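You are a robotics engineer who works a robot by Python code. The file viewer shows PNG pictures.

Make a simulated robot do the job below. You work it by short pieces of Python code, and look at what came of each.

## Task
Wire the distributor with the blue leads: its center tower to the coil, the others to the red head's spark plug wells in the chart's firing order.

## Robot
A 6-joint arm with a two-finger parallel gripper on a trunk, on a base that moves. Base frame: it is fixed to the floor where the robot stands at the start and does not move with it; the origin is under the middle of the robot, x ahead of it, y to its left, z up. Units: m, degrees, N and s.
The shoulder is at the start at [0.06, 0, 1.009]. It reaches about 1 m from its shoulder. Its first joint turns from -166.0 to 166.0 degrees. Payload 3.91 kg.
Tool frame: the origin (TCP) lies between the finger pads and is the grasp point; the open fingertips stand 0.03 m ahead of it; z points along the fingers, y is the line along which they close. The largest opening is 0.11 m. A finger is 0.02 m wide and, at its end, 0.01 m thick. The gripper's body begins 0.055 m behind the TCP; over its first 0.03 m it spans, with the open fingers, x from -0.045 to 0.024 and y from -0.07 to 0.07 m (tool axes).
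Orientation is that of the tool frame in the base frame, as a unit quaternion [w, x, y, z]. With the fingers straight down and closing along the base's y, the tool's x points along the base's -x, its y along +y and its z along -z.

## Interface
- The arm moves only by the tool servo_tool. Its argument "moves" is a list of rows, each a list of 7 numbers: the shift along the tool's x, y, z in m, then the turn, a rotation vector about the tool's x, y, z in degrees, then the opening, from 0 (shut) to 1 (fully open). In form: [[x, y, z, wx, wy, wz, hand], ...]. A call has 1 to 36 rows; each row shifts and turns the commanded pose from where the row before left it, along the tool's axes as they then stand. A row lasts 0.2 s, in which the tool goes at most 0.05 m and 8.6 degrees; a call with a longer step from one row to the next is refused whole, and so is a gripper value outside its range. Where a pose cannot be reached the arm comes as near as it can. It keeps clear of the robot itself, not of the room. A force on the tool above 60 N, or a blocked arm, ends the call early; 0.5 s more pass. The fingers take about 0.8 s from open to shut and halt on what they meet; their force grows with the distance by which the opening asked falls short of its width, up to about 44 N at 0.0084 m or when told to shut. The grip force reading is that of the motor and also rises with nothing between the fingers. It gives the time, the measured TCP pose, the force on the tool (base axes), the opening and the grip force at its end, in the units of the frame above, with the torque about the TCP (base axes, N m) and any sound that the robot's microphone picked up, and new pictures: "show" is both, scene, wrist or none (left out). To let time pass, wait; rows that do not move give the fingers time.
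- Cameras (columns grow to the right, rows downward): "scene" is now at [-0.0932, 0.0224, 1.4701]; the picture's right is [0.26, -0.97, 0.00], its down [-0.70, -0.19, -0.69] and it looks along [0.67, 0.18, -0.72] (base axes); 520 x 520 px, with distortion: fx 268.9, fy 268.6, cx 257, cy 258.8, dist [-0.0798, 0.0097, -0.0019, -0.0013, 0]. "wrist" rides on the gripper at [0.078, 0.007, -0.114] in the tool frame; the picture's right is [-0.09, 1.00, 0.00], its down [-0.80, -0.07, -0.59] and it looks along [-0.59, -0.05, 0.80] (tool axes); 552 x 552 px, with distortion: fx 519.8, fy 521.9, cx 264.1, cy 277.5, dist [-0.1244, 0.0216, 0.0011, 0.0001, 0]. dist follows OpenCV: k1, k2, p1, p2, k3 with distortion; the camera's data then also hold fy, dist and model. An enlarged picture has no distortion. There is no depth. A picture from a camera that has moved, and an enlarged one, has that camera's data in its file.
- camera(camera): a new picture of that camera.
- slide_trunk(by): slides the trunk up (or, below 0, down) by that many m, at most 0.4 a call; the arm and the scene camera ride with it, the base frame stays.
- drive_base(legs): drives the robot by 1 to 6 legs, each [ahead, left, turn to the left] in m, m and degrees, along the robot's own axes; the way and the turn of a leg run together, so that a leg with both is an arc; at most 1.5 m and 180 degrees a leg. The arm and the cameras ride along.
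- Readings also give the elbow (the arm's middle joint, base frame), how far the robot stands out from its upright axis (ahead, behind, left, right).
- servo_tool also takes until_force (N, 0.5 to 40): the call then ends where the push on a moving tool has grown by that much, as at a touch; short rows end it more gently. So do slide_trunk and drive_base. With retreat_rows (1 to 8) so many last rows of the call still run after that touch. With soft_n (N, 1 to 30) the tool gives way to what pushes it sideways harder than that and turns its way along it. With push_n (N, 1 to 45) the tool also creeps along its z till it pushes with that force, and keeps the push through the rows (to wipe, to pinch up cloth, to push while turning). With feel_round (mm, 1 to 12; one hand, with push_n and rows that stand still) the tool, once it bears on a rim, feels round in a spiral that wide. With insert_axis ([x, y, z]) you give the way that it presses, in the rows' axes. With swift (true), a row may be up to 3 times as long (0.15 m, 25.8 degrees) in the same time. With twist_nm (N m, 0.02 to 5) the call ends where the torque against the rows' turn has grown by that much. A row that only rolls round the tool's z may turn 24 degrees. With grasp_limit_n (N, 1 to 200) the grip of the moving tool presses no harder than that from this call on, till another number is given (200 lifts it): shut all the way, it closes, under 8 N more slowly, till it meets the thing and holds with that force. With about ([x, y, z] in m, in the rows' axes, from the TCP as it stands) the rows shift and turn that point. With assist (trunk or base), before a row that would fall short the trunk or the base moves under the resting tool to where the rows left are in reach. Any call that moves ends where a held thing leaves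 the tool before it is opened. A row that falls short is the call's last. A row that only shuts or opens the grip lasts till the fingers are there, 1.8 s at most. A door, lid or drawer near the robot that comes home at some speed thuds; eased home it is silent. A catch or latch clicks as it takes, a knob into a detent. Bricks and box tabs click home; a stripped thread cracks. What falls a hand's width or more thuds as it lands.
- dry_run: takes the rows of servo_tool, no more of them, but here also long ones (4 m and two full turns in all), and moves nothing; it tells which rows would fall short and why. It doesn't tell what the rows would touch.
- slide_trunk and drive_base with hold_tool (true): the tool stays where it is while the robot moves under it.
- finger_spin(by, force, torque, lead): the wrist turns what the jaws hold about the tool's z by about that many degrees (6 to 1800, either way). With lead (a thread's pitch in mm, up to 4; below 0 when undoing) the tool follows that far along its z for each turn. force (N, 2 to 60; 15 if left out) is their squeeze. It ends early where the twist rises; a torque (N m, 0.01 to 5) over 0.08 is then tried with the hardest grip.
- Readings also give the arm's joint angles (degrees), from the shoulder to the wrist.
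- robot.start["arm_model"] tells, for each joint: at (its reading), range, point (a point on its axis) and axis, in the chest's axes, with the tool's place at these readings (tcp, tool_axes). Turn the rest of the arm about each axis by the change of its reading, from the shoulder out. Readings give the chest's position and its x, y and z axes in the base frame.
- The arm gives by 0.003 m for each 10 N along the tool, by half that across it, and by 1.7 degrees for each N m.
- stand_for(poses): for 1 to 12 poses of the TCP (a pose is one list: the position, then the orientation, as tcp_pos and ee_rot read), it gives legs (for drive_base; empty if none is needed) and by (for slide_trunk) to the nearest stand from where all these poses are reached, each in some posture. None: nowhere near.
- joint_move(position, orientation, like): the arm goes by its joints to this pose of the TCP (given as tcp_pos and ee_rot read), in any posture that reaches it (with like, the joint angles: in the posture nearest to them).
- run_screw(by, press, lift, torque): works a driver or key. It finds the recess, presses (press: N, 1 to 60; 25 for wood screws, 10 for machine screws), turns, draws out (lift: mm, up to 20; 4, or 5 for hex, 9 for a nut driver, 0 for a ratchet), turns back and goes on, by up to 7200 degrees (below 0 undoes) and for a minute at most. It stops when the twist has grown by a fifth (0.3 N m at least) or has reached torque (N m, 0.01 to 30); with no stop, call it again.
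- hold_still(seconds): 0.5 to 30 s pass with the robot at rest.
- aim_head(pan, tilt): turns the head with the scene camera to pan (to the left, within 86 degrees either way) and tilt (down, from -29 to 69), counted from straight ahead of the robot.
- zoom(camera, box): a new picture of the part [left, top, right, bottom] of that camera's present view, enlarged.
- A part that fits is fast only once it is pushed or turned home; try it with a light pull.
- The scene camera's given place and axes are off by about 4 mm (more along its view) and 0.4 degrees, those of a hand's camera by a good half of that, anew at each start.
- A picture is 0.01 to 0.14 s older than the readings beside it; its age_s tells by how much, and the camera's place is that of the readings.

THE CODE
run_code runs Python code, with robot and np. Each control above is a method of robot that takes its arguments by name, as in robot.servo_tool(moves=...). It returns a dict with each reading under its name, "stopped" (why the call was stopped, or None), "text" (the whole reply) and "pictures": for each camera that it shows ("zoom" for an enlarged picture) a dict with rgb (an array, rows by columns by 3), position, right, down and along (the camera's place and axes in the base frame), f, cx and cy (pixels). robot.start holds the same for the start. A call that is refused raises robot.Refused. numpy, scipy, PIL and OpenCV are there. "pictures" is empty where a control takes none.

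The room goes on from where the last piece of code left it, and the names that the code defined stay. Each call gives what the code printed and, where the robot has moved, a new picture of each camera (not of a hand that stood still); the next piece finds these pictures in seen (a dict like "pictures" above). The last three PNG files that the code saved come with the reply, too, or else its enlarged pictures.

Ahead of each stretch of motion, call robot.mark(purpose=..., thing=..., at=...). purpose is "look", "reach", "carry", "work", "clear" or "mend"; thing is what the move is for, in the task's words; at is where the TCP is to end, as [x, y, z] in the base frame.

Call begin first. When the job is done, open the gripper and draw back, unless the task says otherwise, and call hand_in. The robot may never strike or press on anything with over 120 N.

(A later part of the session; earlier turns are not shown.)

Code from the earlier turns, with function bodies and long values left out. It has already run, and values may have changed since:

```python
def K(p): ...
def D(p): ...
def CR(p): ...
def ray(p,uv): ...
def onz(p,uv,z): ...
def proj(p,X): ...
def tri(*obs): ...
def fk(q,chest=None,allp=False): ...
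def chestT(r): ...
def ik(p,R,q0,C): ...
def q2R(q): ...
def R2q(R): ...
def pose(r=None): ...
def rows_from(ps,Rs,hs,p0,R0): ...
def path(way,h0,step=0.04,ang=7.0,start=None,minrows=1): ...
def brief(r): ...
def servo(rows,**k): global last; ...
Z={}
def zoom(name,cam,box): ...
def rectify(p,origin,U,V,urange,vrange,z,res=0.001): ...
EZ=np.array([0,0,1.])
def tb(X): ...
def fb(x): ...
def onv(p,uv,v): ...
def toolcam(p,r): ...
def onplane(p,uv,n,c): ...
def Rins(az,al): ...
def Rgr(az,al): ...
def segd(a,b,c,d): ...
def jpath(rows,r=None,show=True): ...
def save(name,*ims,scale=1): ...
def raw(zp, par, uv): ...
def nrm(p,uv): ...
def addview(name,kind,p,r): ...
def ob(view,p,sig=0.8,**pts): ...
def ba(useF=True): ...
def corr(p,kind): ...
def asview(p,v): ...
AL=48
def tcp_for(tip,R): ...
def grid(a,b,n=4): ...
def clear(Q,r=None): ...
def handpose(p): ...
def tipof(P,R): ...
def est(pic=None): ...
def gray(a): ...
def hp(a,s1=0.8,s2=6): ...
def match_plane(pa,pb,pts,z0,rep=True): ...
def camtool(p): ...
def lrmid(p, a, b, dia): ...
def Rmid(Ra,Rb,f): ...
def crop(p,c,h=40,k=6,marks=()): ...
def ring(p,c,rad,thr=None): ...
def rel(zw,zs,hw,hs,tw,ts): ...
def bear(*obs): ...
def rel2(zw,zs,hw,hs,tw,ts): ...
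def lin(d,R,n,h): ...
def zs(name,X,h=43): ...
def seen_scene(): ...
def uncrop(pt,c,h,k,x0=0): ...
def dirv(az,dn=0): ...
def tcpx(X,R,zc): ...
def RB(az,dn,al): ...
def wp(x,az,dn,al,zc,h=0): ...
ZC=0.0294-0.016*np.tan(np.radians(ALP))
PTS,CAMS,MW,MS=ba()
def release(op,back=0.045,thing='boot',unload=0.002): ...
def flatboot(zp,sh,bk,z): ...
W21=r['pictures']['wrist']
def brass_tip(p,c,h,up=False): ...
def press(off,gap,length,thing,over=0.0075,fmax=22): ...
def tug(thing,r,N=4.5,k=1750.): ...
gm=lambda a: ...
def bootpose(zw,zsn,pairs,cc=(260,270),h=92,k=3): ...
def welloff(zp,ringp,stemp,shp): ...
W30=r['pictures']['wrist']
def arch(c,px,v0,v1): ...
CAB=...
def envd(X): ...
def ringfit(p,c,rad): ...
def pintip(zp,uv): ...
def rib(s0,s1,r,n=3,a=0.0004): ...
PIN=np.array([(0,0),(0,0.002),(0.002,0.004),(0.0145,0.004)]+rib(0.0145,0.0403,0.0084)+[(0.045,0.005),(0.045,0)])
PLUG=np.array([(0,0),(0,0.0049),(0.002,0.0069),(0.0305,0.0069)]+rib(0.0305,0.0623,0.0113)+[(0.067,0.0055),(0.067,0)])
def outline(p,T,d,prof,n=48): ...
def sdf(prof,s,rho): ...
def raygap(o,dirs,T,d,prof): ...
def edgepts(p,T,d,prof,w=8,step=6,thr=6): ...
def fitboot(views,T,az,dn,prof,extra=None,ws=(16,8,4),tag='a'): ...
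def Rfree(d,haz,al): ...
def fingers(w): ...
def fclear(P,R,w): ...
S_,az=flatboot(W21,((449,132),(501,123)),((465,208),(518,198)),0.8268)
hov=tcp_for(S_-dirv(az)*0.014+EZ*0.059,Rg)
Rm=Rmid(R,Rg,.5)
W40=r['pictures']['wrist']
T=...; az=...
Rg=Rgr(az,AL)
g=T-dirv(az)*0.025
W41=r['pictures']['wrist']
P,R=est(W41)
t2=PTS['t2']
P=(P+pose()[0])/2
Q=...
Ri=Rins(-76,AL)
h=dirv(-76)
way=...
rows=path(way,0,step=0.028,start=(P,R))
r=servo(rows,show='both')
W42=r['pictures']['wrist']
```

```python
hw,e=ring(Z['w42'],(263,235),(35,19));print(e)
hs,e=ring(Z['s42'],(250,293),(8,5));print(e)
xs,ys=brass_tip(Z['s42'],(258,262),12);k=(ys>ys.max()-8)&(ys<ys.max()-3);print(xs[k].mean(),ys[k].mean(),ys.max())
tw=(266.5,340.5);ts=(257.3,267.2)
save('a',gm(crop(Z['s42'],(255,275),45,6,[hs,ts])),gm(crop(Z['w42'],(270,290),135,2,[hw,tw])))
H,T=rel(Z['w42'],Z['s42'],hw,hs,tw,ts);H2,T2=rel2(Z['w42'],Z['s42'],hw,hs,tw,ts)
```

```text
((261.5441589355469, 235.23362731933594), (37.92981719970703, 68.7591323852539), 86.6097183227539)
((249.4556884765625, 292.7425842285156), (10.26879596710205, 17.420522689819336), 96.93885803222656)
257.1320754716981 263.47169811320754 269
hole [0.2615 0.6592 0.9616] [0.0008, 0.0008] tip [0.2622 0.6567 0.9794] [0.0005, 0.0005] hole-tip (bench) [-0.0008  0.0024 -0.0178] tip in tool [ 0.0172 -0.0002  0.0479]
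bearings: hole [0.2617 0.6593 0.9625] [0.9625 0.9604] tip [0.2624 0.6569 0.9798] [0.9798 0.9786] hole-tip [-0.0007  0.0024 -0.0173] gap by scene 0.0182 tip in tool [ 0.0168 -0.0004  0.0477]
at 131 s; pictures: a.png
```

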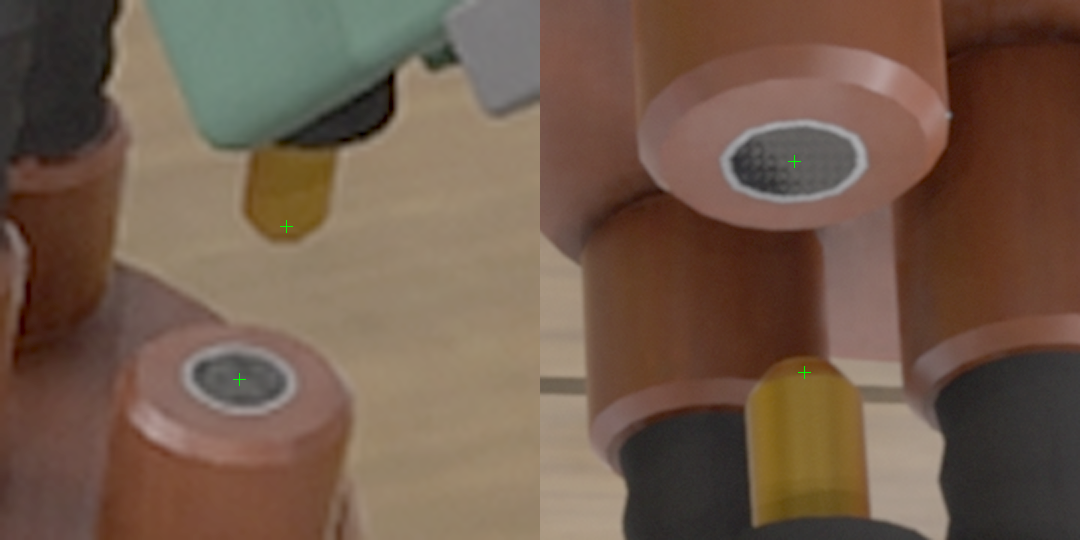

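```python
r=press((-0.0007,0.0022),0.0178,0.0145,'the pin boot into the front-right tower')
if 'snap' in r['text']: r=tug('the boot in the front-right tower',r,N=4.5,k=2050.)
zoom('w43','wrist',[152,60,372,280]);zs('s43',fb((-0.12,0.46,0.84)));zoom('s43b','scene',[150,125,360,335])
```

```text
t 134.6 stopped: None | tcp [0.6858, 0.0888, 0.995] q [0.339, -0.349, 0.863, 0.14] F [-2.9, 2.5, 13.6] M [0.24, -0.05, 0.06] w 0.0145 g 43.0 
   J [-48.8, 40.6, 0.0, 72.0, 40.8, 37.9, -62.0] chest [0.0006, 0.0002, 1.0098]
   >> joints allow a turn about the tool's z of: [230.0, -110.0]
   >> heard: snap
tip by cam [0.2594 0.6589 0.9714] by reading [0.2609 0.6581 0.9731] rot diff [ 0.06 -0.15  0.04]
t 136.1 stopped: None | tcp [0.6863, 0.089, 0.9953] q [0.331, -0.35, 0.865, 0.138] F [-2.9, 1.8, -1.6] M [0.06, 0.08, 0.06] w 0.0145 g 44.0 
   J [-48.9, 40.5, 0.0, 71.7, 39.4, 38.6, -60.5] chest [0.0017, 0.0006, 1.0092]
   >> mean force: [-2.52, 1.71, -1.95]
   >> joints allow a turn about the tool's z of: [230.0, -110.0]
tip by cam [0.2607 0.6582 0.9705] by reading [0.261  0.6583 0.973 ] rot diff [ 0.12 -0.12 -0.02]
at 136 s; pictures: scene, wrist, 188_zoom.png, 189_zoom.png, 190_zoom.png
```

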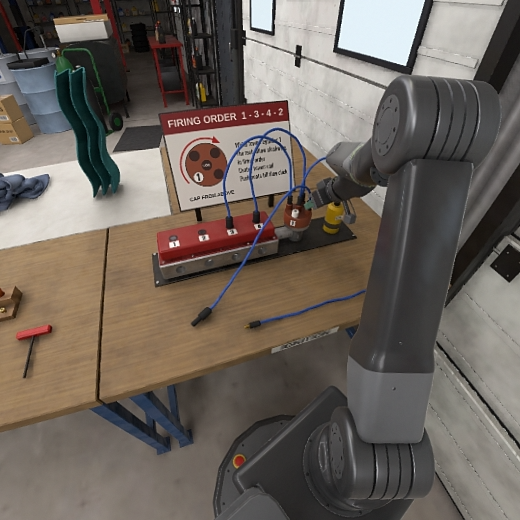

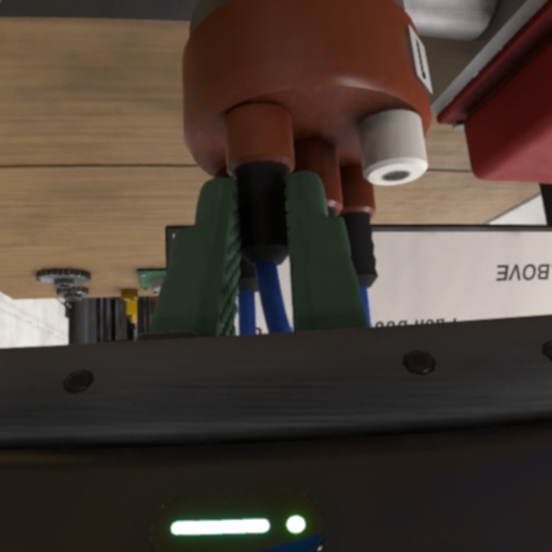

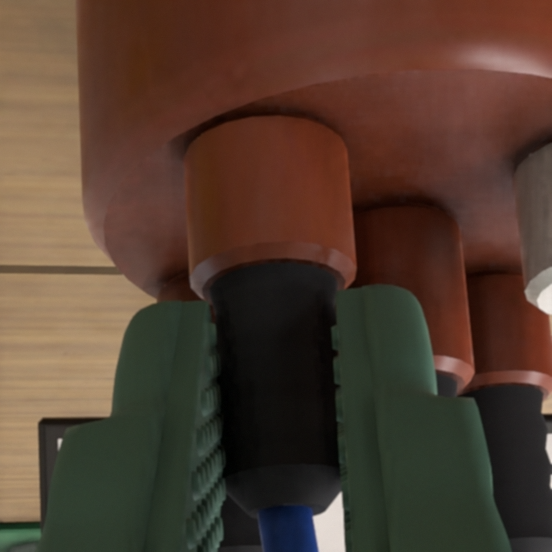

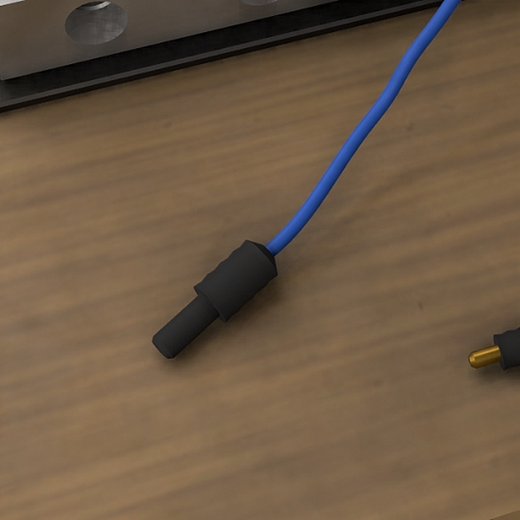

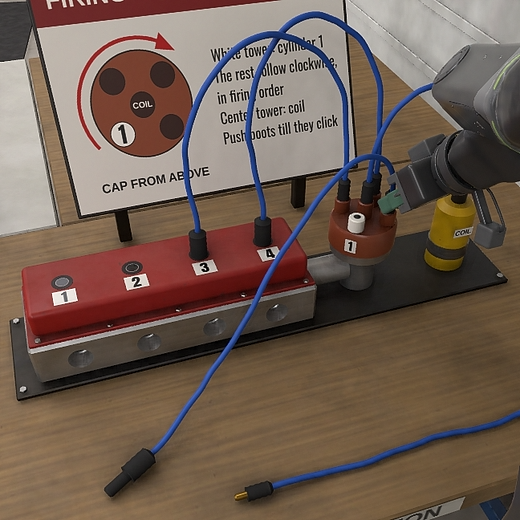

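```python
P,R=pose();r=servo(lin(EZ*0.0016,R,1,0)+lin(EZ*0,R,3,0),show='none')
assert r['wrist_force'][2]<-3
c=corr(Z['s43'],'s');a,b,e=tb(onz(c,(163,345),.8255)),tb(onz(c,(210,301),.8303)),tb(onz(c,(262,257),.8355));azb=np.degrees(np.arctan2(*(a-e)[[1,0]]));print(a,b,e,azb)
CAB['tmp']=arch(corr(Z['s43b'],'s'),[(393,180),(375,158),(345,170),(305,220),(265,285),(225,350),(190,405),(153,452)],0.659,e[1]+.003)
r=release(0.225,thing='boot in the front-right tower');P,R=est(r['pictures']['wrist'])
Rg=Rgr(azb,25);X=fb(b)-dirv(azb,10)*0.017;xb=tb(X)
Rm=Rmid(R,Rg,.45);Rn=Rmid(R,Rg,.88)
rows=path([(tcp_for(fb((0.15,0.48,1.04)),Rm),Rm,.3),(tcp_for(fb((xb[0]+0.05,xb[1]-0.02,0.96)),Rn),Rn,.35),(tcp_for(X+dirv(azb)*0.008+EZ*0.07,Rg),Rg,.35)],.225,step=0.045,start=(P,R));Q=jpath(rows);clear(Q)
robot.mark(purpose='reach',thing='plug boot of the lead for cylinder 2',at=[float(x) for x in tcpx(X,Rg,ZC)])
r=servo(rows,show='both');W44=r['pictures']['wrist'];est(W44)
zs('s44',X+EZ*0.01);uv=proj(corr(W44,'w'),fb(b));zoom('w44','wrist',[int(uv[0]-100),int(uv[1]-100),int(uv[0]+100),int(uv[1]+100)])
T,az,dn=fitboot([(corr(Z['w44'],'w'),0.0001),(corr(Z['s44'],'s'),0.0002)],fb(b)+dirv(azb,10)*0.0305,azb,10,PLUG,ws=(24,12,6,4))
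```

```text
t 137.0 stopped: None | tcp [0.686, 0.0888, 0.9945] q [0.328, -0.349, 0.867, 0.137] F [-2.9, 0.0, -6.3] M [-0.09, 0.15, 0.02] w 0.0145 g 44.3 
   J [-49.1, 40.5, 0.0, 71.7, 38.8, 38.6, -59.9] chest [0.002, 0.0004, 1.0092]
   >> mean force: [-2.88, -0.08, -6.13]
   >> joints allow a turn about the tool's z of: [230.0, -110.0]
[-0.1727  0.4363  0.8255] [-0.1479  0.4496  0.8303] [-0.1201  0.4623  0.8355] -153.6674091912038
length 0.5109332960172689 top [0.188  0.6342 1.0556]
t 138.5 stopped: None | tcp [0.6658, 0.0685, 1.0273] q [0.332, -0.35, 0.865, 0.136] F [0.0, -0.3, 0.5] M [0.03, 0.0, 0.01] w 0.0243 g 0.0 
   J [-47.2, 35.7, 0.0, 74.2, 38.4, 41.2, -60.2] chest [0.0016, 0.0003, 1.0092]
   >> joints allow a turn about the tool's z of: [230.0, -110.0]
tip by cam [0.2683 0.6312 1.0048] by reading [0.2686 0.6303 1.005 ] rot diff [ 0.02  0.02 -0.01]
rows 15 Jmin [-90.  17.  78.  10.  42. -48.   0.] Jmax [-49.22  37.92  93.53  31.52  65.03  69.15   0.  ] end [-90.  38.  85.  28.  63.  69.   0.] max step [ 5.  6.  3.  6.  3. 12.  0.]
clearance [('body', 'tmp', 0.083), ('body', 'cover', 0.096), ('body', 'ac', 0.098), ('body', 'head', 0.108), ('flange', 'tmp', 0.11)]
t 142.9 stopped: None | tcp [0.3351, 0.3413, 0.9306] q [-0.207, 0.285, 0.934, 0.06] F [-0.2, 0.3, 0.1] M [0.0, 0.01, 0.0] w 0.039 g 0.0 
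   J [-89.8, 37.9, 0.0, 84.6, 27.8, 63.6, 69.5] chest [0.0001, 0.0012, 1.0092]
   >> joints allow a turn about the tool's z of: [100.0, -240.0]
tip by cam [-0.1399  0.4549  0.9034] by reading [-0.1393  0.4551  0.9034] rot diff [ 0.11 -0.08 -0.12]
tip [-0.1753  0.4335  0.824 ] az -151.6 down 7.3 median res 0.87 n [188, 65] offs [-0.0009 -0.0003  0.0001]
at 143 s; pictures: scene, wrist, a.png
```

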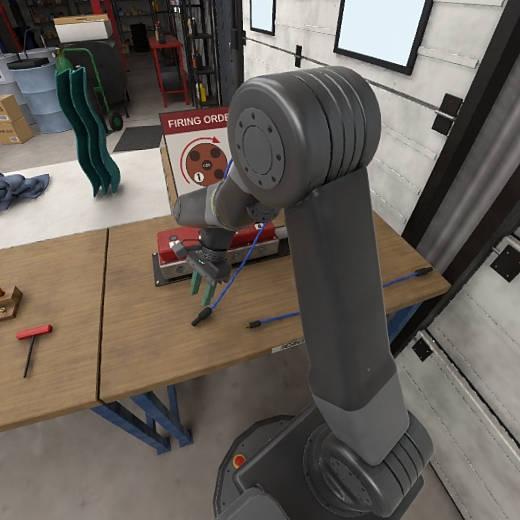

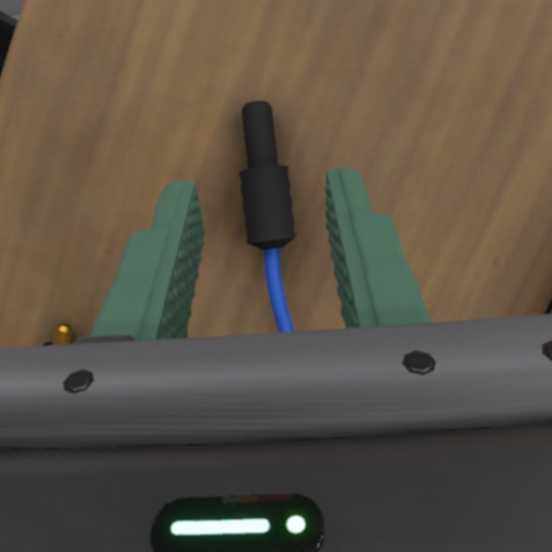

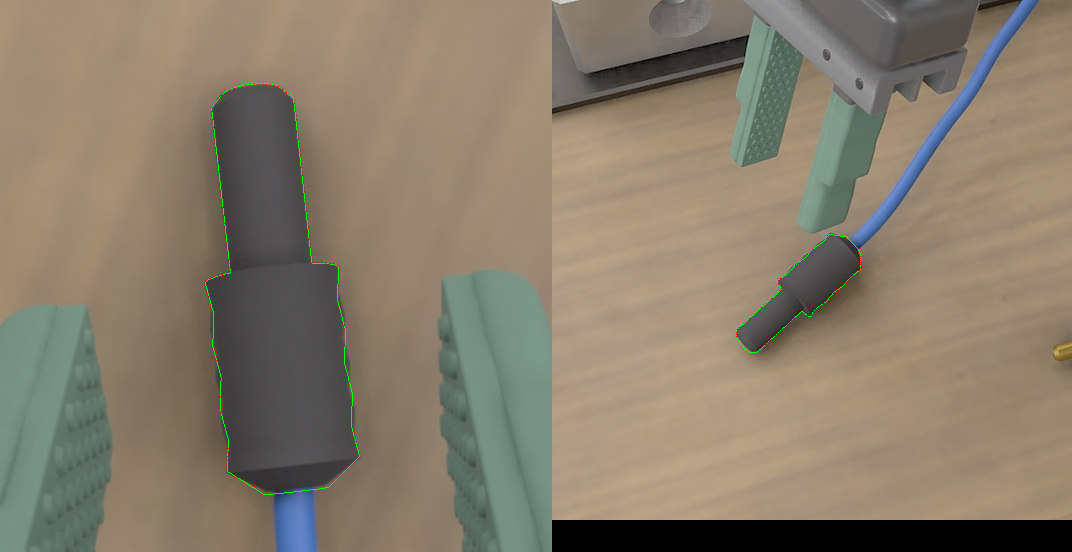

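```python
P,R=est(W44);sh=T-dirv(az,dn)*0.0305;cw=corr(Z['w44'],'w');sh=onz(cw,proj(cw,sh),0.8298);d=dirv(az,8.7);X=sh-d*0.017;print(tb(X));azg=az
Rg=Rgr(az,25);ZC=0.024;ALP=33.7
rows=path([(tcpx(X+EZ*0.03,Rg,ZC),Rg,.32),(tcpx(X,Rg,ZC),Rg,.32)],.35,step=0.022,start=(P,R));clear(jpath(rows))
r=servo(rows+[[0,0,0,0,0,0,.32],[0,0,0,0,0,0,0]],show='both');W45=r['pictures']['wrist'];P,R=est(W45)
zs('s45',X+EZ*0.01);zoom('w45','wrist',[140,45,390,295])
T,az,dn=fitboot([(corr(Z['w45'],'w'),0.0001),(corr(Z['s45'],'s'),0.0002)],sh+d*0.0305,az,8.7,PLUG,ws=(16,8,4))
dt=R.T@dirv(az,dn);print('tip in tool',R.T@(T-P),'alpha',np.degrees(np.arctan2(dt[2],dt[0])),'skew',np.degrees(dt[1]))
```

```text
tip by cam [-0.1399  0.4549  0.9034] by reading [-0.1393  0.4551  0.9034] rot diff [ 0.11 -0.08 -0.12]
[-0.134   0.456   0.8324]
rows 4 Jmin [-90.  40.  85.  28.  56.  62.   0.] Jmax [-89.31  46.12  85.78  29.84  62.06  67.16   0.  ] end [-89.  46.  86.  30.  56.  62.   0.] max step [0. 2. 0. 1. 2. 2. 0.]
clearance [('body', 'tmp', 0.025), ('flange', 'tmp', 0.047), ('body', 'head', 0.072), ('wrist', 'tmp', 0.078), ('body', 'cover', 0.081)]
t 144.8 stopped: None | tcp [0.3357, 0.3369, 0.8546] q [-0.207, 0.263, 0.941, 0.059] F [-0.3, -0.2, 1.2] M [0.03, -0.01, -0.02] w 0.0199 g 43.2 
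   J [-89.2, 46.0, 0.0, 86.1, 30.0, 56.1, 61.2] chest [0.0002, 0.0013, 1.0092]
   >> mean force: [-0.13, 0.38, 0.31]
   >> joints allow a turn about the tool's z of: [110.0, -230.0]
tip by cam [-0.135   0.4527  0.8269] by reading [-0.135   0.4532  0.8274] rot diff [-0.01 -0.1   0.01]
tip [-0.1743  0.431   0.8246] az -151.3 down 7.3 median res 0.85 n [147, 24] offs [0.0001 0.0002 0.0002]
tip in tool [ 0.0398 -0.0001  0.0511] alpha 32.26001319634586 skew 0.022457934110174108
at 145 s; pictures: scene, wrist, a.png
```

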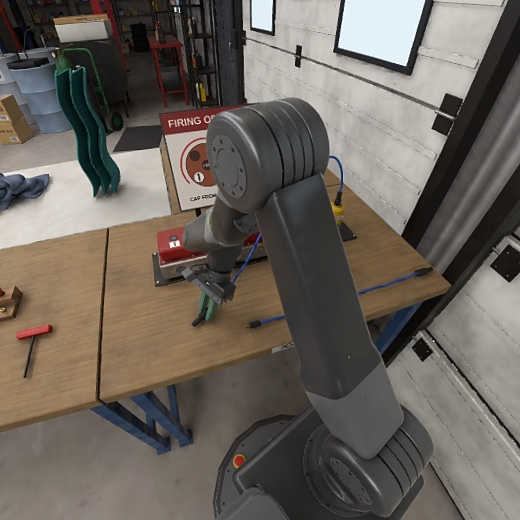

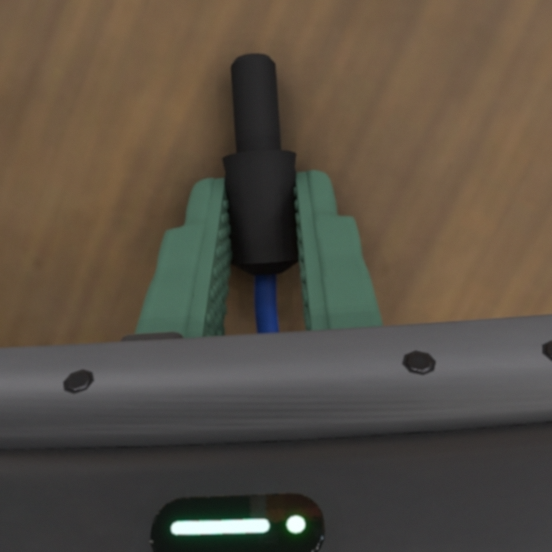

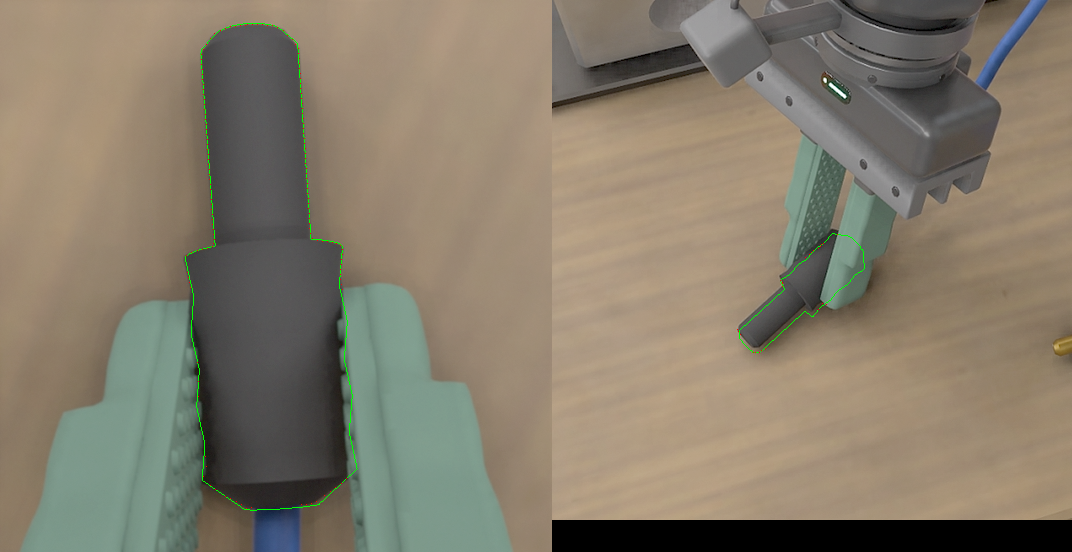

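```python
del CAB['tmp']
ALP=33.0;ZC=0.025;w2=tb(PTS['w2']);P=(P+pose()[0])/2
way=[wp((-0.125,0.47,0.90),azg+3,18,ALP,ZC),wp((-0.113,0.56,1.005),-130,48,ALP,ZC),wp((w2[0]-0.008,w2[1]-0.02,1.025),-120,82,ALP,ZC),wp((w2[0],w2[1],0.992),-118,90,ALP,ZC)]
rows=path(way,0,step=0.028,ang=6.5,start=(P,R));Q=jpath(rows);clear(Q)
clear(jpath(path(way+[wp((w2[0],w2[1],0.945),-118,90,ALP,ZC)],0,start=(P,R)))[-1:])
robot.mark(purpose='carry',thing='plug boot of the lead for cylinder 2, to well 2',at=[float(x) for x in wp((w2[0],w2[1],0.95),-118,90,ALP,ZC)[0]])
r=servo(rows,show='both');W46=r['pictures']['wrist'];est(W46)
zoom('w46','wrist',[160,0,350,190])
```

```text
rows 15 Jmin [-101.   34.   76.  -84.   43.   66.    0.] Jmax [-90.72  44.61  87.87  24.73  65.22 119.07   0.  ] end [-97.  45.  88. -84.  43. 119.   0.] max step [ 2.  4.  3. 15.  3. 14.  0.]
clearance [('body', 'head', 0.079), ('cam', 'cover', 0.082), ('body', 'cover', 0.082), ('body', 'a3', 0.094), ('cam', 'head', 0.099)]
rows 15 Jmin [-101.   34.   76.  -91.   42.   68.    0.] Jmax [-91.2   48.87  89.39  22.8   65.36 127.52   0.  ] end [-96.  49.  89. -91.  42. 128.   0.] max step [ 2.  4.  3. 15.  4. 14.  0.]
clearance [('body', 'cover', 0.037), ('cam', 'cover', 0.059), ('cam', 'head', 0.067), ('flange', 'cover', 0.073), ('body', 'head', 0.076)]
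t 148.5 stopped: None | tcp [0.5262, 0.4157, 1.0048] q [0.477, -0.017, 0.879, 0.007] F [0.2, -0.9, -0.3] M [0.02, 0.0, -0.03] w 0.0199 g 44.0 
   J [-96.6, 44.6, 0.0, 87.9, -84.0, 43.1, 118.9] chest [0.0002, 0.0015, 1.0093]
   >> joints allow a turn about the tool's z of: [50.0, -290.0]
tip by cam [-0.0856  0.6851  0.9884] by reading [-0.0851  0.6857  0.9884] rot diff [-0.08 -0.1  -0.19]
at 149 s; pictures: scene, wrist, 203_zoom.png
```

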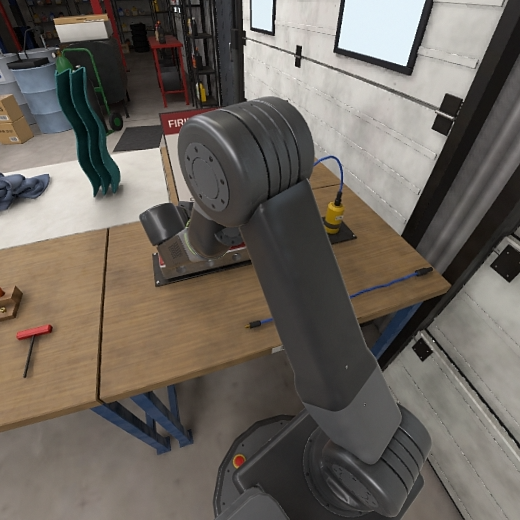

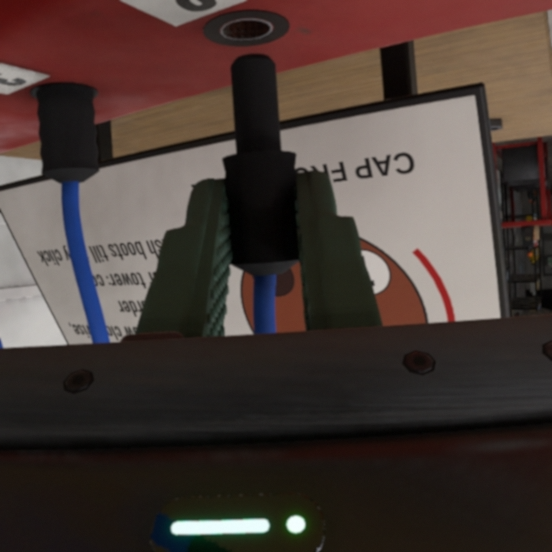

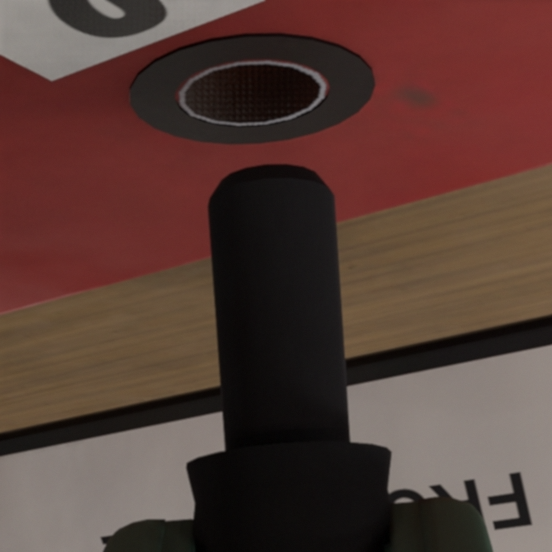

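```python
off=welloff(Z['w46'],((130,98),(375,80)),((208,208),(335,198)),((187,464),(391,452)))
cw=corr(Z['w46'],'w');hw,e=ring(Z['w46'],(253,92),(72,31));print(e,tb(onz(cw,hw,0.933)),w2)
P,R=handpose(W46);print('model tip',tb(P+R@np.array([0.0398,0.0005,0.0511])))
T,az,dn=fitboot([(cw,0.0001)],P+R@np.array([0.0398,0,0.0511]),0,89,PLUG,ws=(16,8,4),tag=None)
```

```text
ring [-0.0867  0.68    0.9342] stem [-0.0887  0.679   0.9472] shoulder [-0.0876  0.6809  0.9743] ring-stem [ 0.002  0.001 -0.013]
((251.88937377929688, 92.88671112060547), (61.199073791503906, 142.0111846923828), 85.95691680908203) [-0.0847  0.6831  0.933 ] [-0.0865  0.6811  0.933 ]
model tip [-0.0878  0.6817  0.9435]
tip [-0.0879  0.6801  0.9443] az 194.9 down 89.9 median res 0.3 n [142] offs []
at 149 s; pictures: none, as the robot has not moved
```

```python
r=press((0.0016,0.0005),0.0107,0.0305,'the plug boot into well 2',over=0.0075)
if 'snap' in r['text']: r=tug('the boot in well 2',r,N=4.5,k=2050.)
zoom('w47','wrist',[150,70,380,300])
```

```text
t 153.2 stopped: None | tcp [0.5252, 0.4126, 0.9627] q [0.485, -0.014, 0.874, 0.007] F [-1.6, -3.4, 20.1] M [-0.15, -0.29, -0.03] w 0.0199 g 44.3 
   J [-95.7, 48.6, 0.0, 89.5, -91.9, 42.9, 128.2] chest [-0.0008, 0.0007, 1.0092]
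   >> joints allow a turn about the tool's z of: [40.0, -300.0]
   >> heard: snap
tip by cam [-0.0823  0.6844  0.9479] by reading [-0.0827  0.6836  0.9468] rot diff [ 0.14 -0.04 -0.11]
t 154.9 stopped: None | tcp [0.5264, 0.4143, 0.9652] q [0.476, -0.015, 0.879, 0.007] F [-3.2, -0.4, -6.6] M [-0.03, 0.04, -0.06] w 0.0199 g 43.6 
   J [-95.7, 48.0, 0.0, 89.5, -89.9, 42.2, 126.2] chest [-0.0, 0.0028, 1.0085]
   >> mean force: [-3.43, -0.45, -7.19]
   >> joints allow a turn about the tool's z of: [40.0, -290.0]
tip by cam [-0.0836  0.6845  0.9475] by reading [-0.0837  0.6852  0.9488] rot diff [ 0.13 -0.2  -0.06]
at 155 s; pictures: scene, wrist, 207_zoom.png
```

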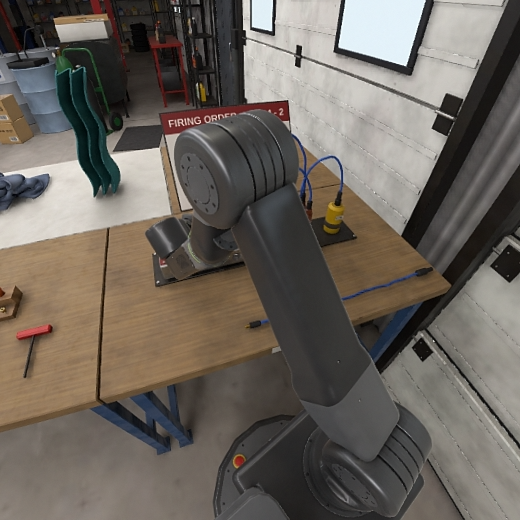

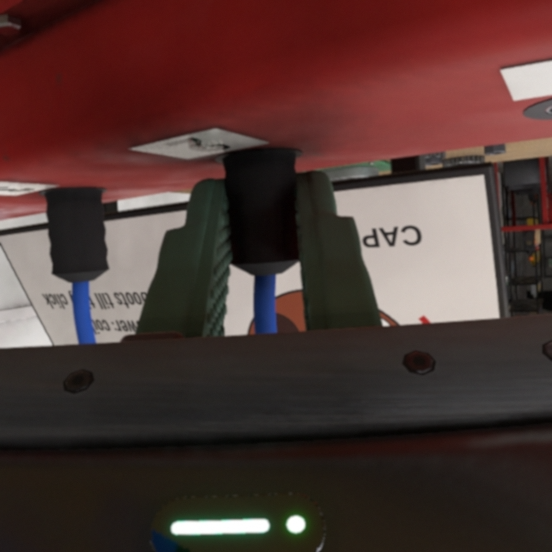

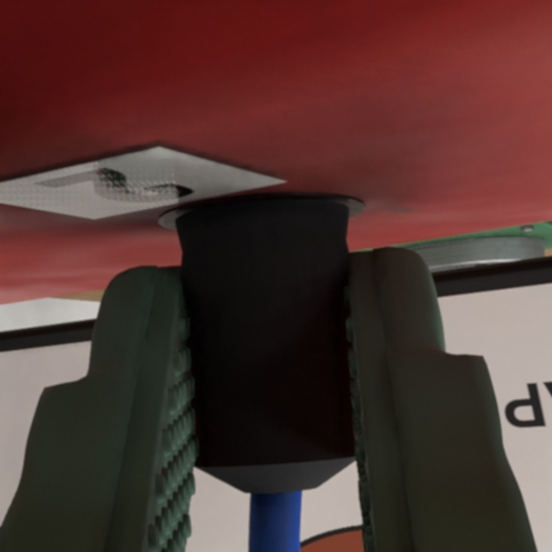

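```python
c=corr(Z['s43b'],'s');a,b=tb(onz(c,(247,493),0.8268)),tb(onz(c,(272,488),0.8268));print(a,b)
S_,az=flatboot(W30,((68,178),(104,177)),((66,238),(103,237)),0.8268)
r=release(0.28,thing='boot in well 2',unload=0.003);P,R=est(r['pictures']['wrist'])
Rg=Rgr(az,AL);hov=tcp_for(S_-dirv(az)*0.014+EZ*0.059,Rg)
Rm=Rmid(R,Rg,.5)
rows=path([(tcp_for(fb((-0.075,0.50,0.98)),Rm),Rm,.28),(hov,Rg,.28)],.28,step=0.04,ang=8,start=(P,R));Q=jpath(rows);clear(Q)
robot.mark(purpose='reach',thing='pin boot of the lead for cylinder 1',at=[float(x) for x in tcp_for(S_-dirv(az)*0.0105,Rg)])
r=servo(rows,show='both');W48=r['pictures']['wrist'];est(W48)
zoom('w48','wrist',[172,150,352,330]);zoom('s48','scene',[170,100,350,280])
T,az,dn=fitboot([(corr(Z['w48'],'w'),0.0001)],S_+dirv(az)*0.0145,az,0,PIN,ws=(24,12,6,4),extra=lambda T,d:[(T[2]-0.8268)/0.0003,d[2]/0.003])
save('b',Z['s48']['rgb'])
```

```text
[-0.0259  0.385   0.8268] [0.0027 0.3822 0.8268]
shoulder [-0.0303  0.3826  0.8268] dia 0.0173 0.0172 len 0.0284 az -179.8
t 156.4 stopped: None | tcp [0.4885, 0.4123, 0.99] q [0.478, -0.015, 0.878, 0.007] F [0.5, 0.1, 0.2] M [-0.01, 0.02, 0.02] w 0.0309 g 0.0 
   J [-99.5, 43.8, 0.0, 92.9, -86.8, 44.9, 125.4] chest [-0.0004, 0.0024, 1.0085]
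   >> joints allow a turn about the tool's z of: [40.0, -290.0]
tip by cam [-0.1022  0.6533  0.9721] by reading [-0.1009  0.6514  0.9737] rot diff [ 0.06 -0.01  0.07]
rows 15 Jmin [-101.   22.   94.  -76.   41.   45.    0.] Jmax [-60.25  40.38 102.89  53.76  65.12 120.96   0.  ] end [-60.  36. 103.  54.  65.  45.   0.] max step [ 5.  5.  2. 11.  4.  6.  0.]
clearance [('body', 'cover', 0.093), ('body', 'table', 0.111), ('body', 'head', 0.127), ('cam', 'cover', 0.128), ('flange', 'table', 0.137)]
t 159.8 stopped: None | tcp [0.3343, 0.1835, 0.9076] q [-0.353, 0.456, 0.79, 0.207] F [-0.4, 0.3, 0.7] M [-0.03, 0.0, -0.01] w 0.0309 g 0.0 
   J [-60.1, 36.6, 0.0, 102.7, 54.1, 65.3, 44.5] chest [0.0008, 0.0011, 1.008]
   >> joints allow a turn about the tool's z of: [120.0, -210.0]
tip by cam [-0.0148  0.383   0.8878] by reading [-0.0142  0.3814  0.8877] rot diff [-0.22 -0.11  0.06]
tip [-0.0429  0.3833  0.8238] az -179.3 down 4.9 median res 1.18 n [103] offs []
at 160 s; pictures: scene, wrist, a.png, b.png
```

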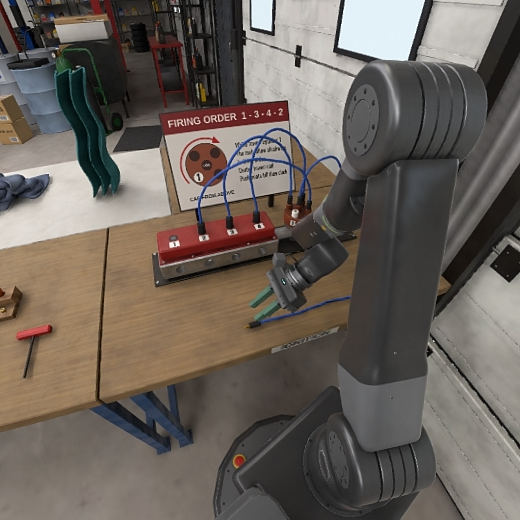

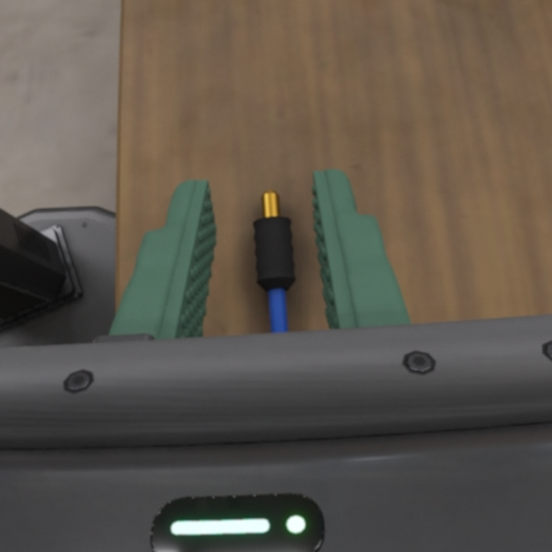

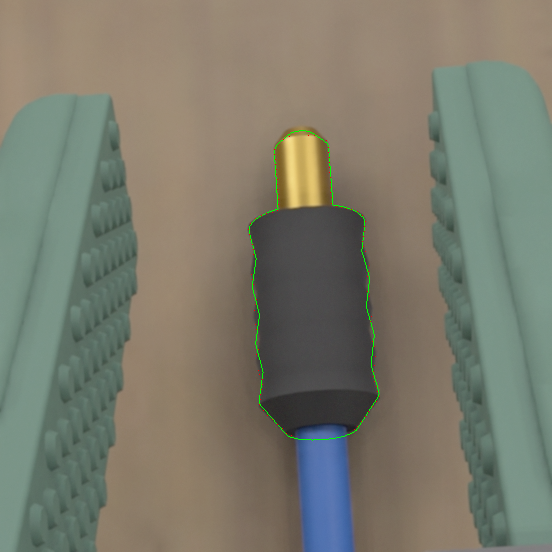

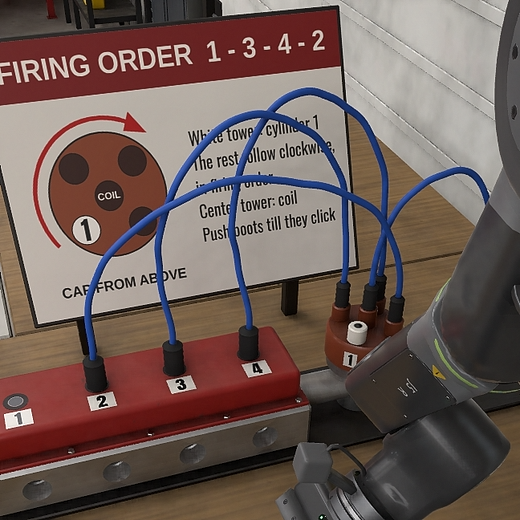

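```python
S_,az=flatboot(Z['w48'],((249,227),(365,221)),((259,402),(379,394)),0.8268)
P,R=est(W48);Rg=Rgr(az,AL);g=S_-dirv(az)*0.0105;g[2]=0.8276
rows=path([(tcp_for(g+EZ*0.02,Rg),Rg,.27),(tcp_for(g,Rg),Rg,.27)],.28,step=0.02,start=(P,R));Q=jpath(rows);clear(Q)
r=servo(rows+[[0,0,0,0,0,0,.27],[0,0,0,0,0,0,0]],show='both');W49=r['pictures']['wrist'];P,R=est(W49)
zoom('w49','wrist',[172,120,352,300])
CAB['a2']=arch(corr(Z['s48'],'s'),[(93,358),(88,310),(98,265),(130,228),(180,200),(235,180),(285,176),(340,190),(380,215),(398,255),(399,296)],0.681,0.659)
print(tb(CAB['a2'])[::3])
t1=PTS['t1'];P=(P+pose()[0])/2
for a_ in(-110,-118,-125,-135):
    Ri=Rins(a_,AL);h=dirv(a_);print(a_)
    way=[(tcp_for(fb((0.0,0.392,0.89)),Rmid(R,Ri,.1)),Rmid(R,Ri,.1),0),(tcp_for(fb((0.135,0.52,1.0)),Rmid(R,Ri,.7)),Rmid(R,Ri,.7),0),(tcp_for(t1+h*0.025+EZ*0.047,Ri),Ri,0),(tcp_for(t1+EZ*0.040,Ri),Ri,0)]
    Q=jpath(path(way+[(tcp_for(t1+EZ*0.01,Ri),Ri,0)],0,step=0.026,start=(P,R)));clear(Q)
```

```text
shoulder [-0.0284  0.3836  0.8268] dia 0.0167 0.0169 len 0.0256 az -179.5
tip by cam [-0.0148  0.383   0.8878] by reading [-0.0142  0.3814  0.8877] rot diff [-0.22 -0.11  0.06]
rows 4 Jmin [-61.  39. 102.  55.  60.  37.   0.] Jmax [-60.35  45.49 102.81  57.32  63.68  42.85   0.  ] end [-60.  45. 102.  57.  60.  37.   0.] max step [0. 2. 0. 1. 1. 2. 0.]
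clearance [('body', 'table', 0.05), ('flange', 'table', 0.076), ('wrist', 'table', 0.121), ('cam', 'table', 0.138), ('fore', 'table', 0.15)]
t 161.4 stopped: None | tcp [0.3334, 0.188, 0.8478] q [-0.353, 0.452, 0.794, 0.2] F [2.2, 1.1, 7.1] M [0.15, -0.01, -0.02] w 0.0147 g 44.1 
   J [-60.4, 45.5, 0.0, 102.4, 57.1, 60.2, 37.0] chest [0.0009, 0.0012, 1.0079]
   >> mean force: [1.41, 1.2, 6.49]
   >> joints allow a turn about the tool's z of: [130.0, -210.0]
tip by cam [-0.0177  0.3827  0.8269] by reading [-0.0184  0.3824  0.8277] rot diff [ 0.21  0.05 -0.08]
length 0.5484261531957466 top [0.0809 0.6692 1.1492]
[[-0.0853  0.681   0.9698]
 [-0.0824  0.6793  1.0194]
 [-0.0712  0.6776  1.0625]
 [-0.0501  0.6759  1.0956]
 [-0.0215  0.6742  1.119 ]
 [ 0.0114  0.6725  1.1334]
 [ 0.0456  0.6708  1.1432]
 [ 0.0809  0.6692  1.1492]
 [ 0.1185  0.6675  1.1475]
 [ 0.1568  0.6658  1.1342]
 [ 0.1953  0.6641  1.1144]
 [ 0.2306  0.6624  1.0841]
 [ 0.2538  0.6607  1.0398]
 [ 0.2621  0.659   0.9905]]
-110
rows 19 Jmin [-69.  21.  89. -44.  13.  39.   0.] Jmax [-61.44  40.31 102.49  52.95  61.11  53.32   0.  ] end [-64.  38.  92. -44.  13.  53.   0.] max step [ 1.  4.  3. 11.  6. 11.  0.]
clearance [('body', 'a2', 0.03), ('flange', 'a2', 0.058), ('body', 'a4', 0.063), ('body', 'a3', 0.065), ('body', 'ac', 0.066)]
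-118
rows 19 Jmin [-71.  21.  90. -58.  17.  41.   0.] Jmax [-61.48  40.36 102.53  52.99  60.92  73.31   0.  ] end [-65.  39.  92. -58.  17.  73.   0.] max step [ 2.  4.  3. 10.  5. 10.  0.]
clearance [('body', 'a2', 0.026), ('flange', 'a2', 0.053), ('body', 'a4', 0.056), ('body', 'a3', 0.06), ('body', 'ac', 0.067)]
-125
rows 19 Jmin [-72.  22.  89. -60.  23.  41.   0.] Jmax [-61.5   40.4  102.56  53.02  60.77  82.07   0.  ] end [-66.  39.  91. -60.  23.  82.   0.] max step [ 2.  4.  2. 10.  4.  8.  0.]
clearance [('body', 'a2', 0.022), ('flange', 'a2', 0.048), ('body', 'a4', 0.048), ('body', 'a3', 0.056), ('body', 'ac', 0.068)]
-135
rows 19 Jmin [-74.  22.  86. -59.  32.  41.   0.] Jmax [-61.54  40.86 102.6   53.05  60.6   89.87   0.  ] end [-69.  41.  88. -59.  32.  90.   0.] max step [2. 4. 2. 9. 3. 6. 0.]
clearance [('body', 'a2', 0.018), ('body', 'a4', 0.035), ('flange', 'a2', 0.038), ('body', 'a3', 0.05), ('wrist', 'a2', 0.067)]
at 161 s; pictures: scene, wrist, 215_zoom.png
```

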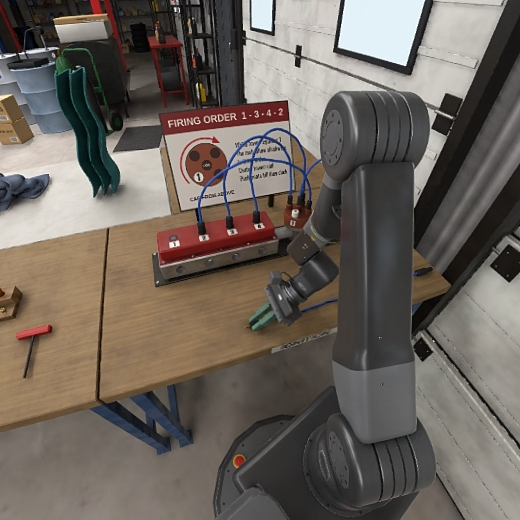

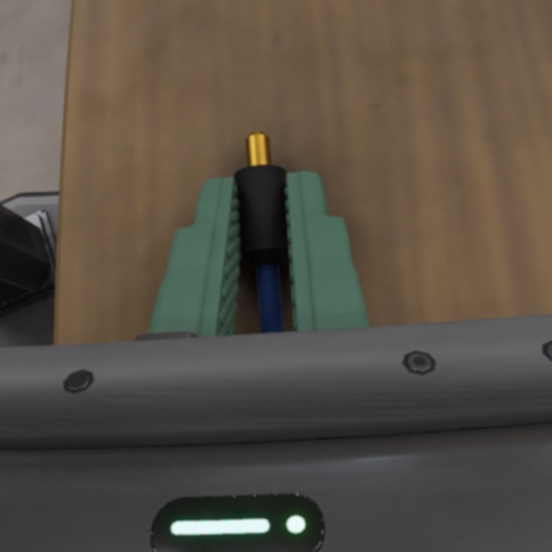

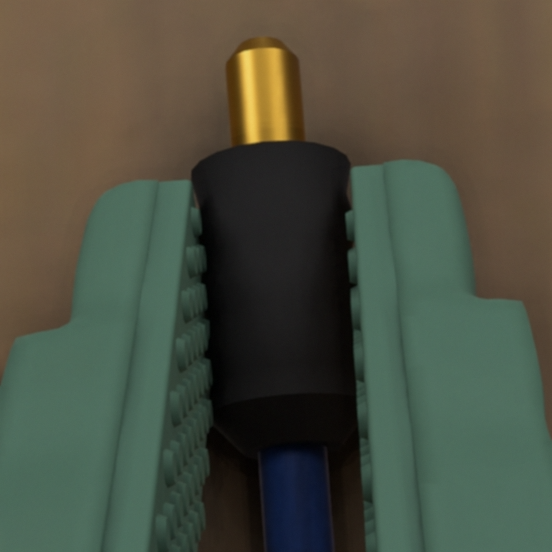

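```python
Ri=Rins(-125,AL);h=dirv(-125)
way=[(tcp_for(fb((-0.005,0.392,0.89)),Rmid(R,Ri,.1)),Rmid(R,Ri,.1),0),(tcp_for(fb((0.12,0.53,0.995)),Rmid(R,Ri,.72)),Rmid(R,Ri,.72),0),(tcp_for(t1+h*0.025+EZ*0.047,Ri),Ri,0),(tcp_for(t1+EZ*0.041,Ri),Ri,0)]
rows=path(way,0,step=0.026,start=(P-EZ*0.0015,R));Q=jpath(rows);clear(Q)
robot.mark(purpose='carry',thing='pin boot of the lead for cylinder 1, to the white tower',at=[float(x) for x in tcp_for(t1+EZ*0.011,Ri)])
r=servo(rows,show='both');W50=r['pictures']['wrist'];S50=r['pictures']['scene'];est(W50)
zoom('w50','wrist',[152,0,372,220]);zs('s50',t1+EZ*0.02)
```

```text
rows 18 Jmin [-74.  23.  88. -53.  27.  41.   0.] Jmax [-61.76  40.24 102.62  53.13  60.64  75.93   0.  ] end [-67.  37.  88. -51.  27.  73.   0.] max step [ 2.  5.  4. 11.  4.  6.  0.]
clearance [('body', 'a2', 0.02), ('flange', 'a2', 0.047), ('body', 'a4', 0.052), ('body', 'a3', 0.055), ('body', 'ac', 0.073)]
t 165.6 stopped: None | tcp [0.6586, 0.1451, 1.025] q [0.357, 0.044, 0.933, -0.015] F [0.2, -0.4, -0.3] M [0.05, 0.01, -0.03] w 0.0144 g 43.4 
   J [-67.3, 36.6, 0.0, 88.3, -51.0, 27.1, 73.0] chest [0.0009, 0.0013, 1.0079]
   >> joints allow a turn about the tool's z of: [100.0, -240.0]
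tip by cam [0.215  0.6597 1.0029] by reading [0.2152 0.6593 1.0027] rot diff [-0.03 -0.06 -0.1 ]
at 166 s; pictures: scene, wrist, 218_zoom.png, 219_zoom.png
```

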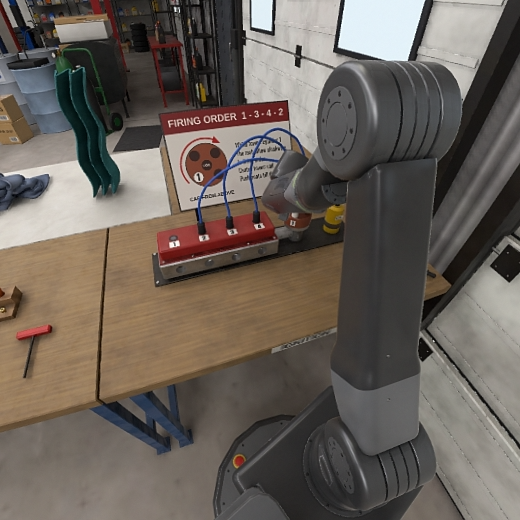

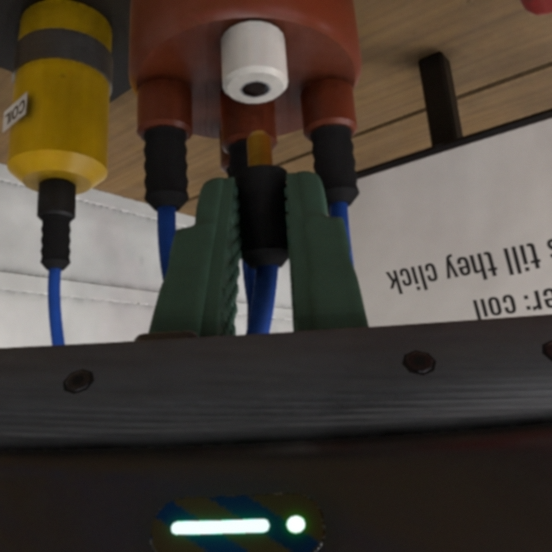

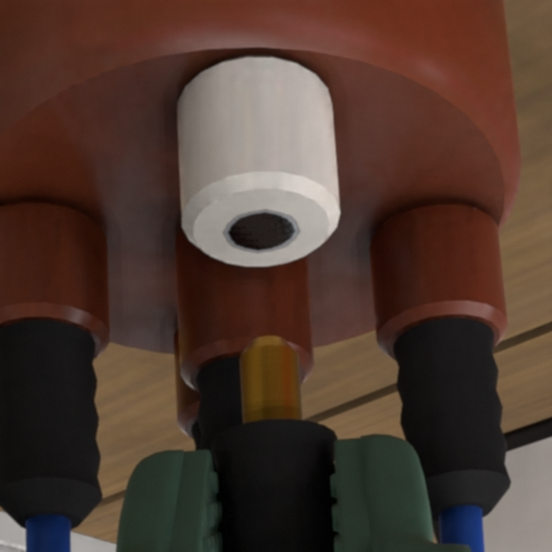

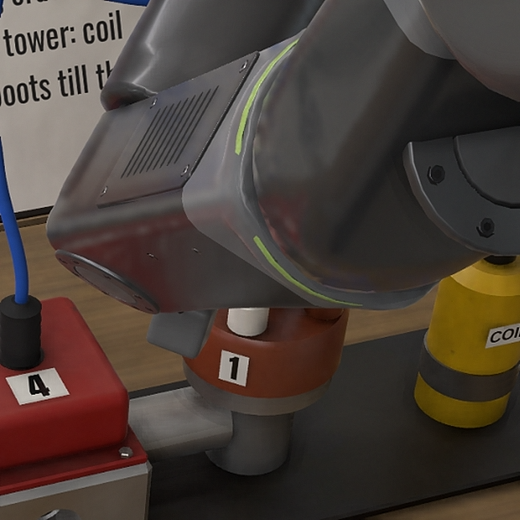

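```python
zoom('w50b','wrist',[172,120,352,300])
def pinwidth(p,rows_):
    a=p['rgb'].astype(np.float32);out=[]
    return out
Rr=Rins(0,AL)
def inhand(n):
    p=camtool(Z[n]);M=Rr
    q=dict(p);q['position']=M@p['position']
    for k in('right','down','along'): q[k]=M@p[k]
    T,az,dn=fitboot([(q,0.0001)],M@np.array([0.0165,0,0.0475]),0,89,PIN,ws=(12,6,4),tag='f_'+n);dt=M.T@dirv(az,dn)
    print('   ',n,'tip',M.T@T,'alpha',np.degrees(np.arctan2(dt[2],dt[0])).round(1));return M.T@T
for n in('w8','w22','w31','w41','w37','w49','w50b'): inhand(n)
cw=corr(Z['w50'],'w');print('hole by height',tb(onz(cw,(261.5,230.5),0.9605)),'pin',tb(pintip(Z['w50'],(270,342.5))),tb(t1))
for n,a,b in(('w9',(186,178),(340,172)),('w23',(197,190),(352,182)),('w42',(183,220),(339,212)),('w32',(165,213),(321,206)),('w50',(181,228),(341,216))): print(n,tb(lrmid(corr(Z[n],'w'),a,b,0.0218)))
```

```text
tip [-0.0224  0.0004 -0.0471] az 153.7 down 89.0 median res 0.69 n [89] offs []
    w8 tip [ 0.0149 -0.0004  0.05  ] alpha 48.9
tip [-0.023   0.0001 -0.0476] az 8.5 down 91.2 median res 0.65 n [77] offs []
    w22 tip [ 0.0147 -0.0001  0.0508] alpha 49.2
tip [-0.0226  0.     -0.0466] az 0.6 down 94.2 median res 0.89 n [63] offs []
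    w31 tip [ 0.0143 -0.      0.0498] alpha 52.2
tip [-0.0227  0.0005 -0.0471] az -8.3 down 95.8 median res 0.87 n [80] offs []
    w41 tip [ 0.0147 -0.0005  0.0502] alpha 53.8
tip [-0.0199  0.0003 -0.0473] az 150.9 down 90.8 median res 0.77 n [99] offs []
    w37 tip [ 0.0169 -0.0003  0.0484] alpha 47.3
tip [-0.0217  0.0009 -0.0463] az -17.1 down 94.1 median res 0.74 n [67] offs []
    w49 tip [ 0.0149 -0.0009  0.0489] alpha 52.0
tip [-0.0202  0.0004 -0.047 ] az 1.2 down 88.2 median res 0.67 n [71] offs []
    w50b tip [ 0.0164 -0.0004  0.0484] alpha 46.2
hole by height [0.2153 0.6603 0.9605] pin [0.2146 0.6597 0.978 ] [0.2148 0.6587 0.9605]
w9 [0.2611 0.7079 0.9587]
w23 [0.2145 0.706  0.9587]
w42 [0.2619 0.6578 0.9605]
w32 [0.2385 0.6817 0.9648]
w50 [0.2126 0.6568 0.962 ]
at 166 s; pictures: f_w37.png, f_w49.png, f_w50b.png
```

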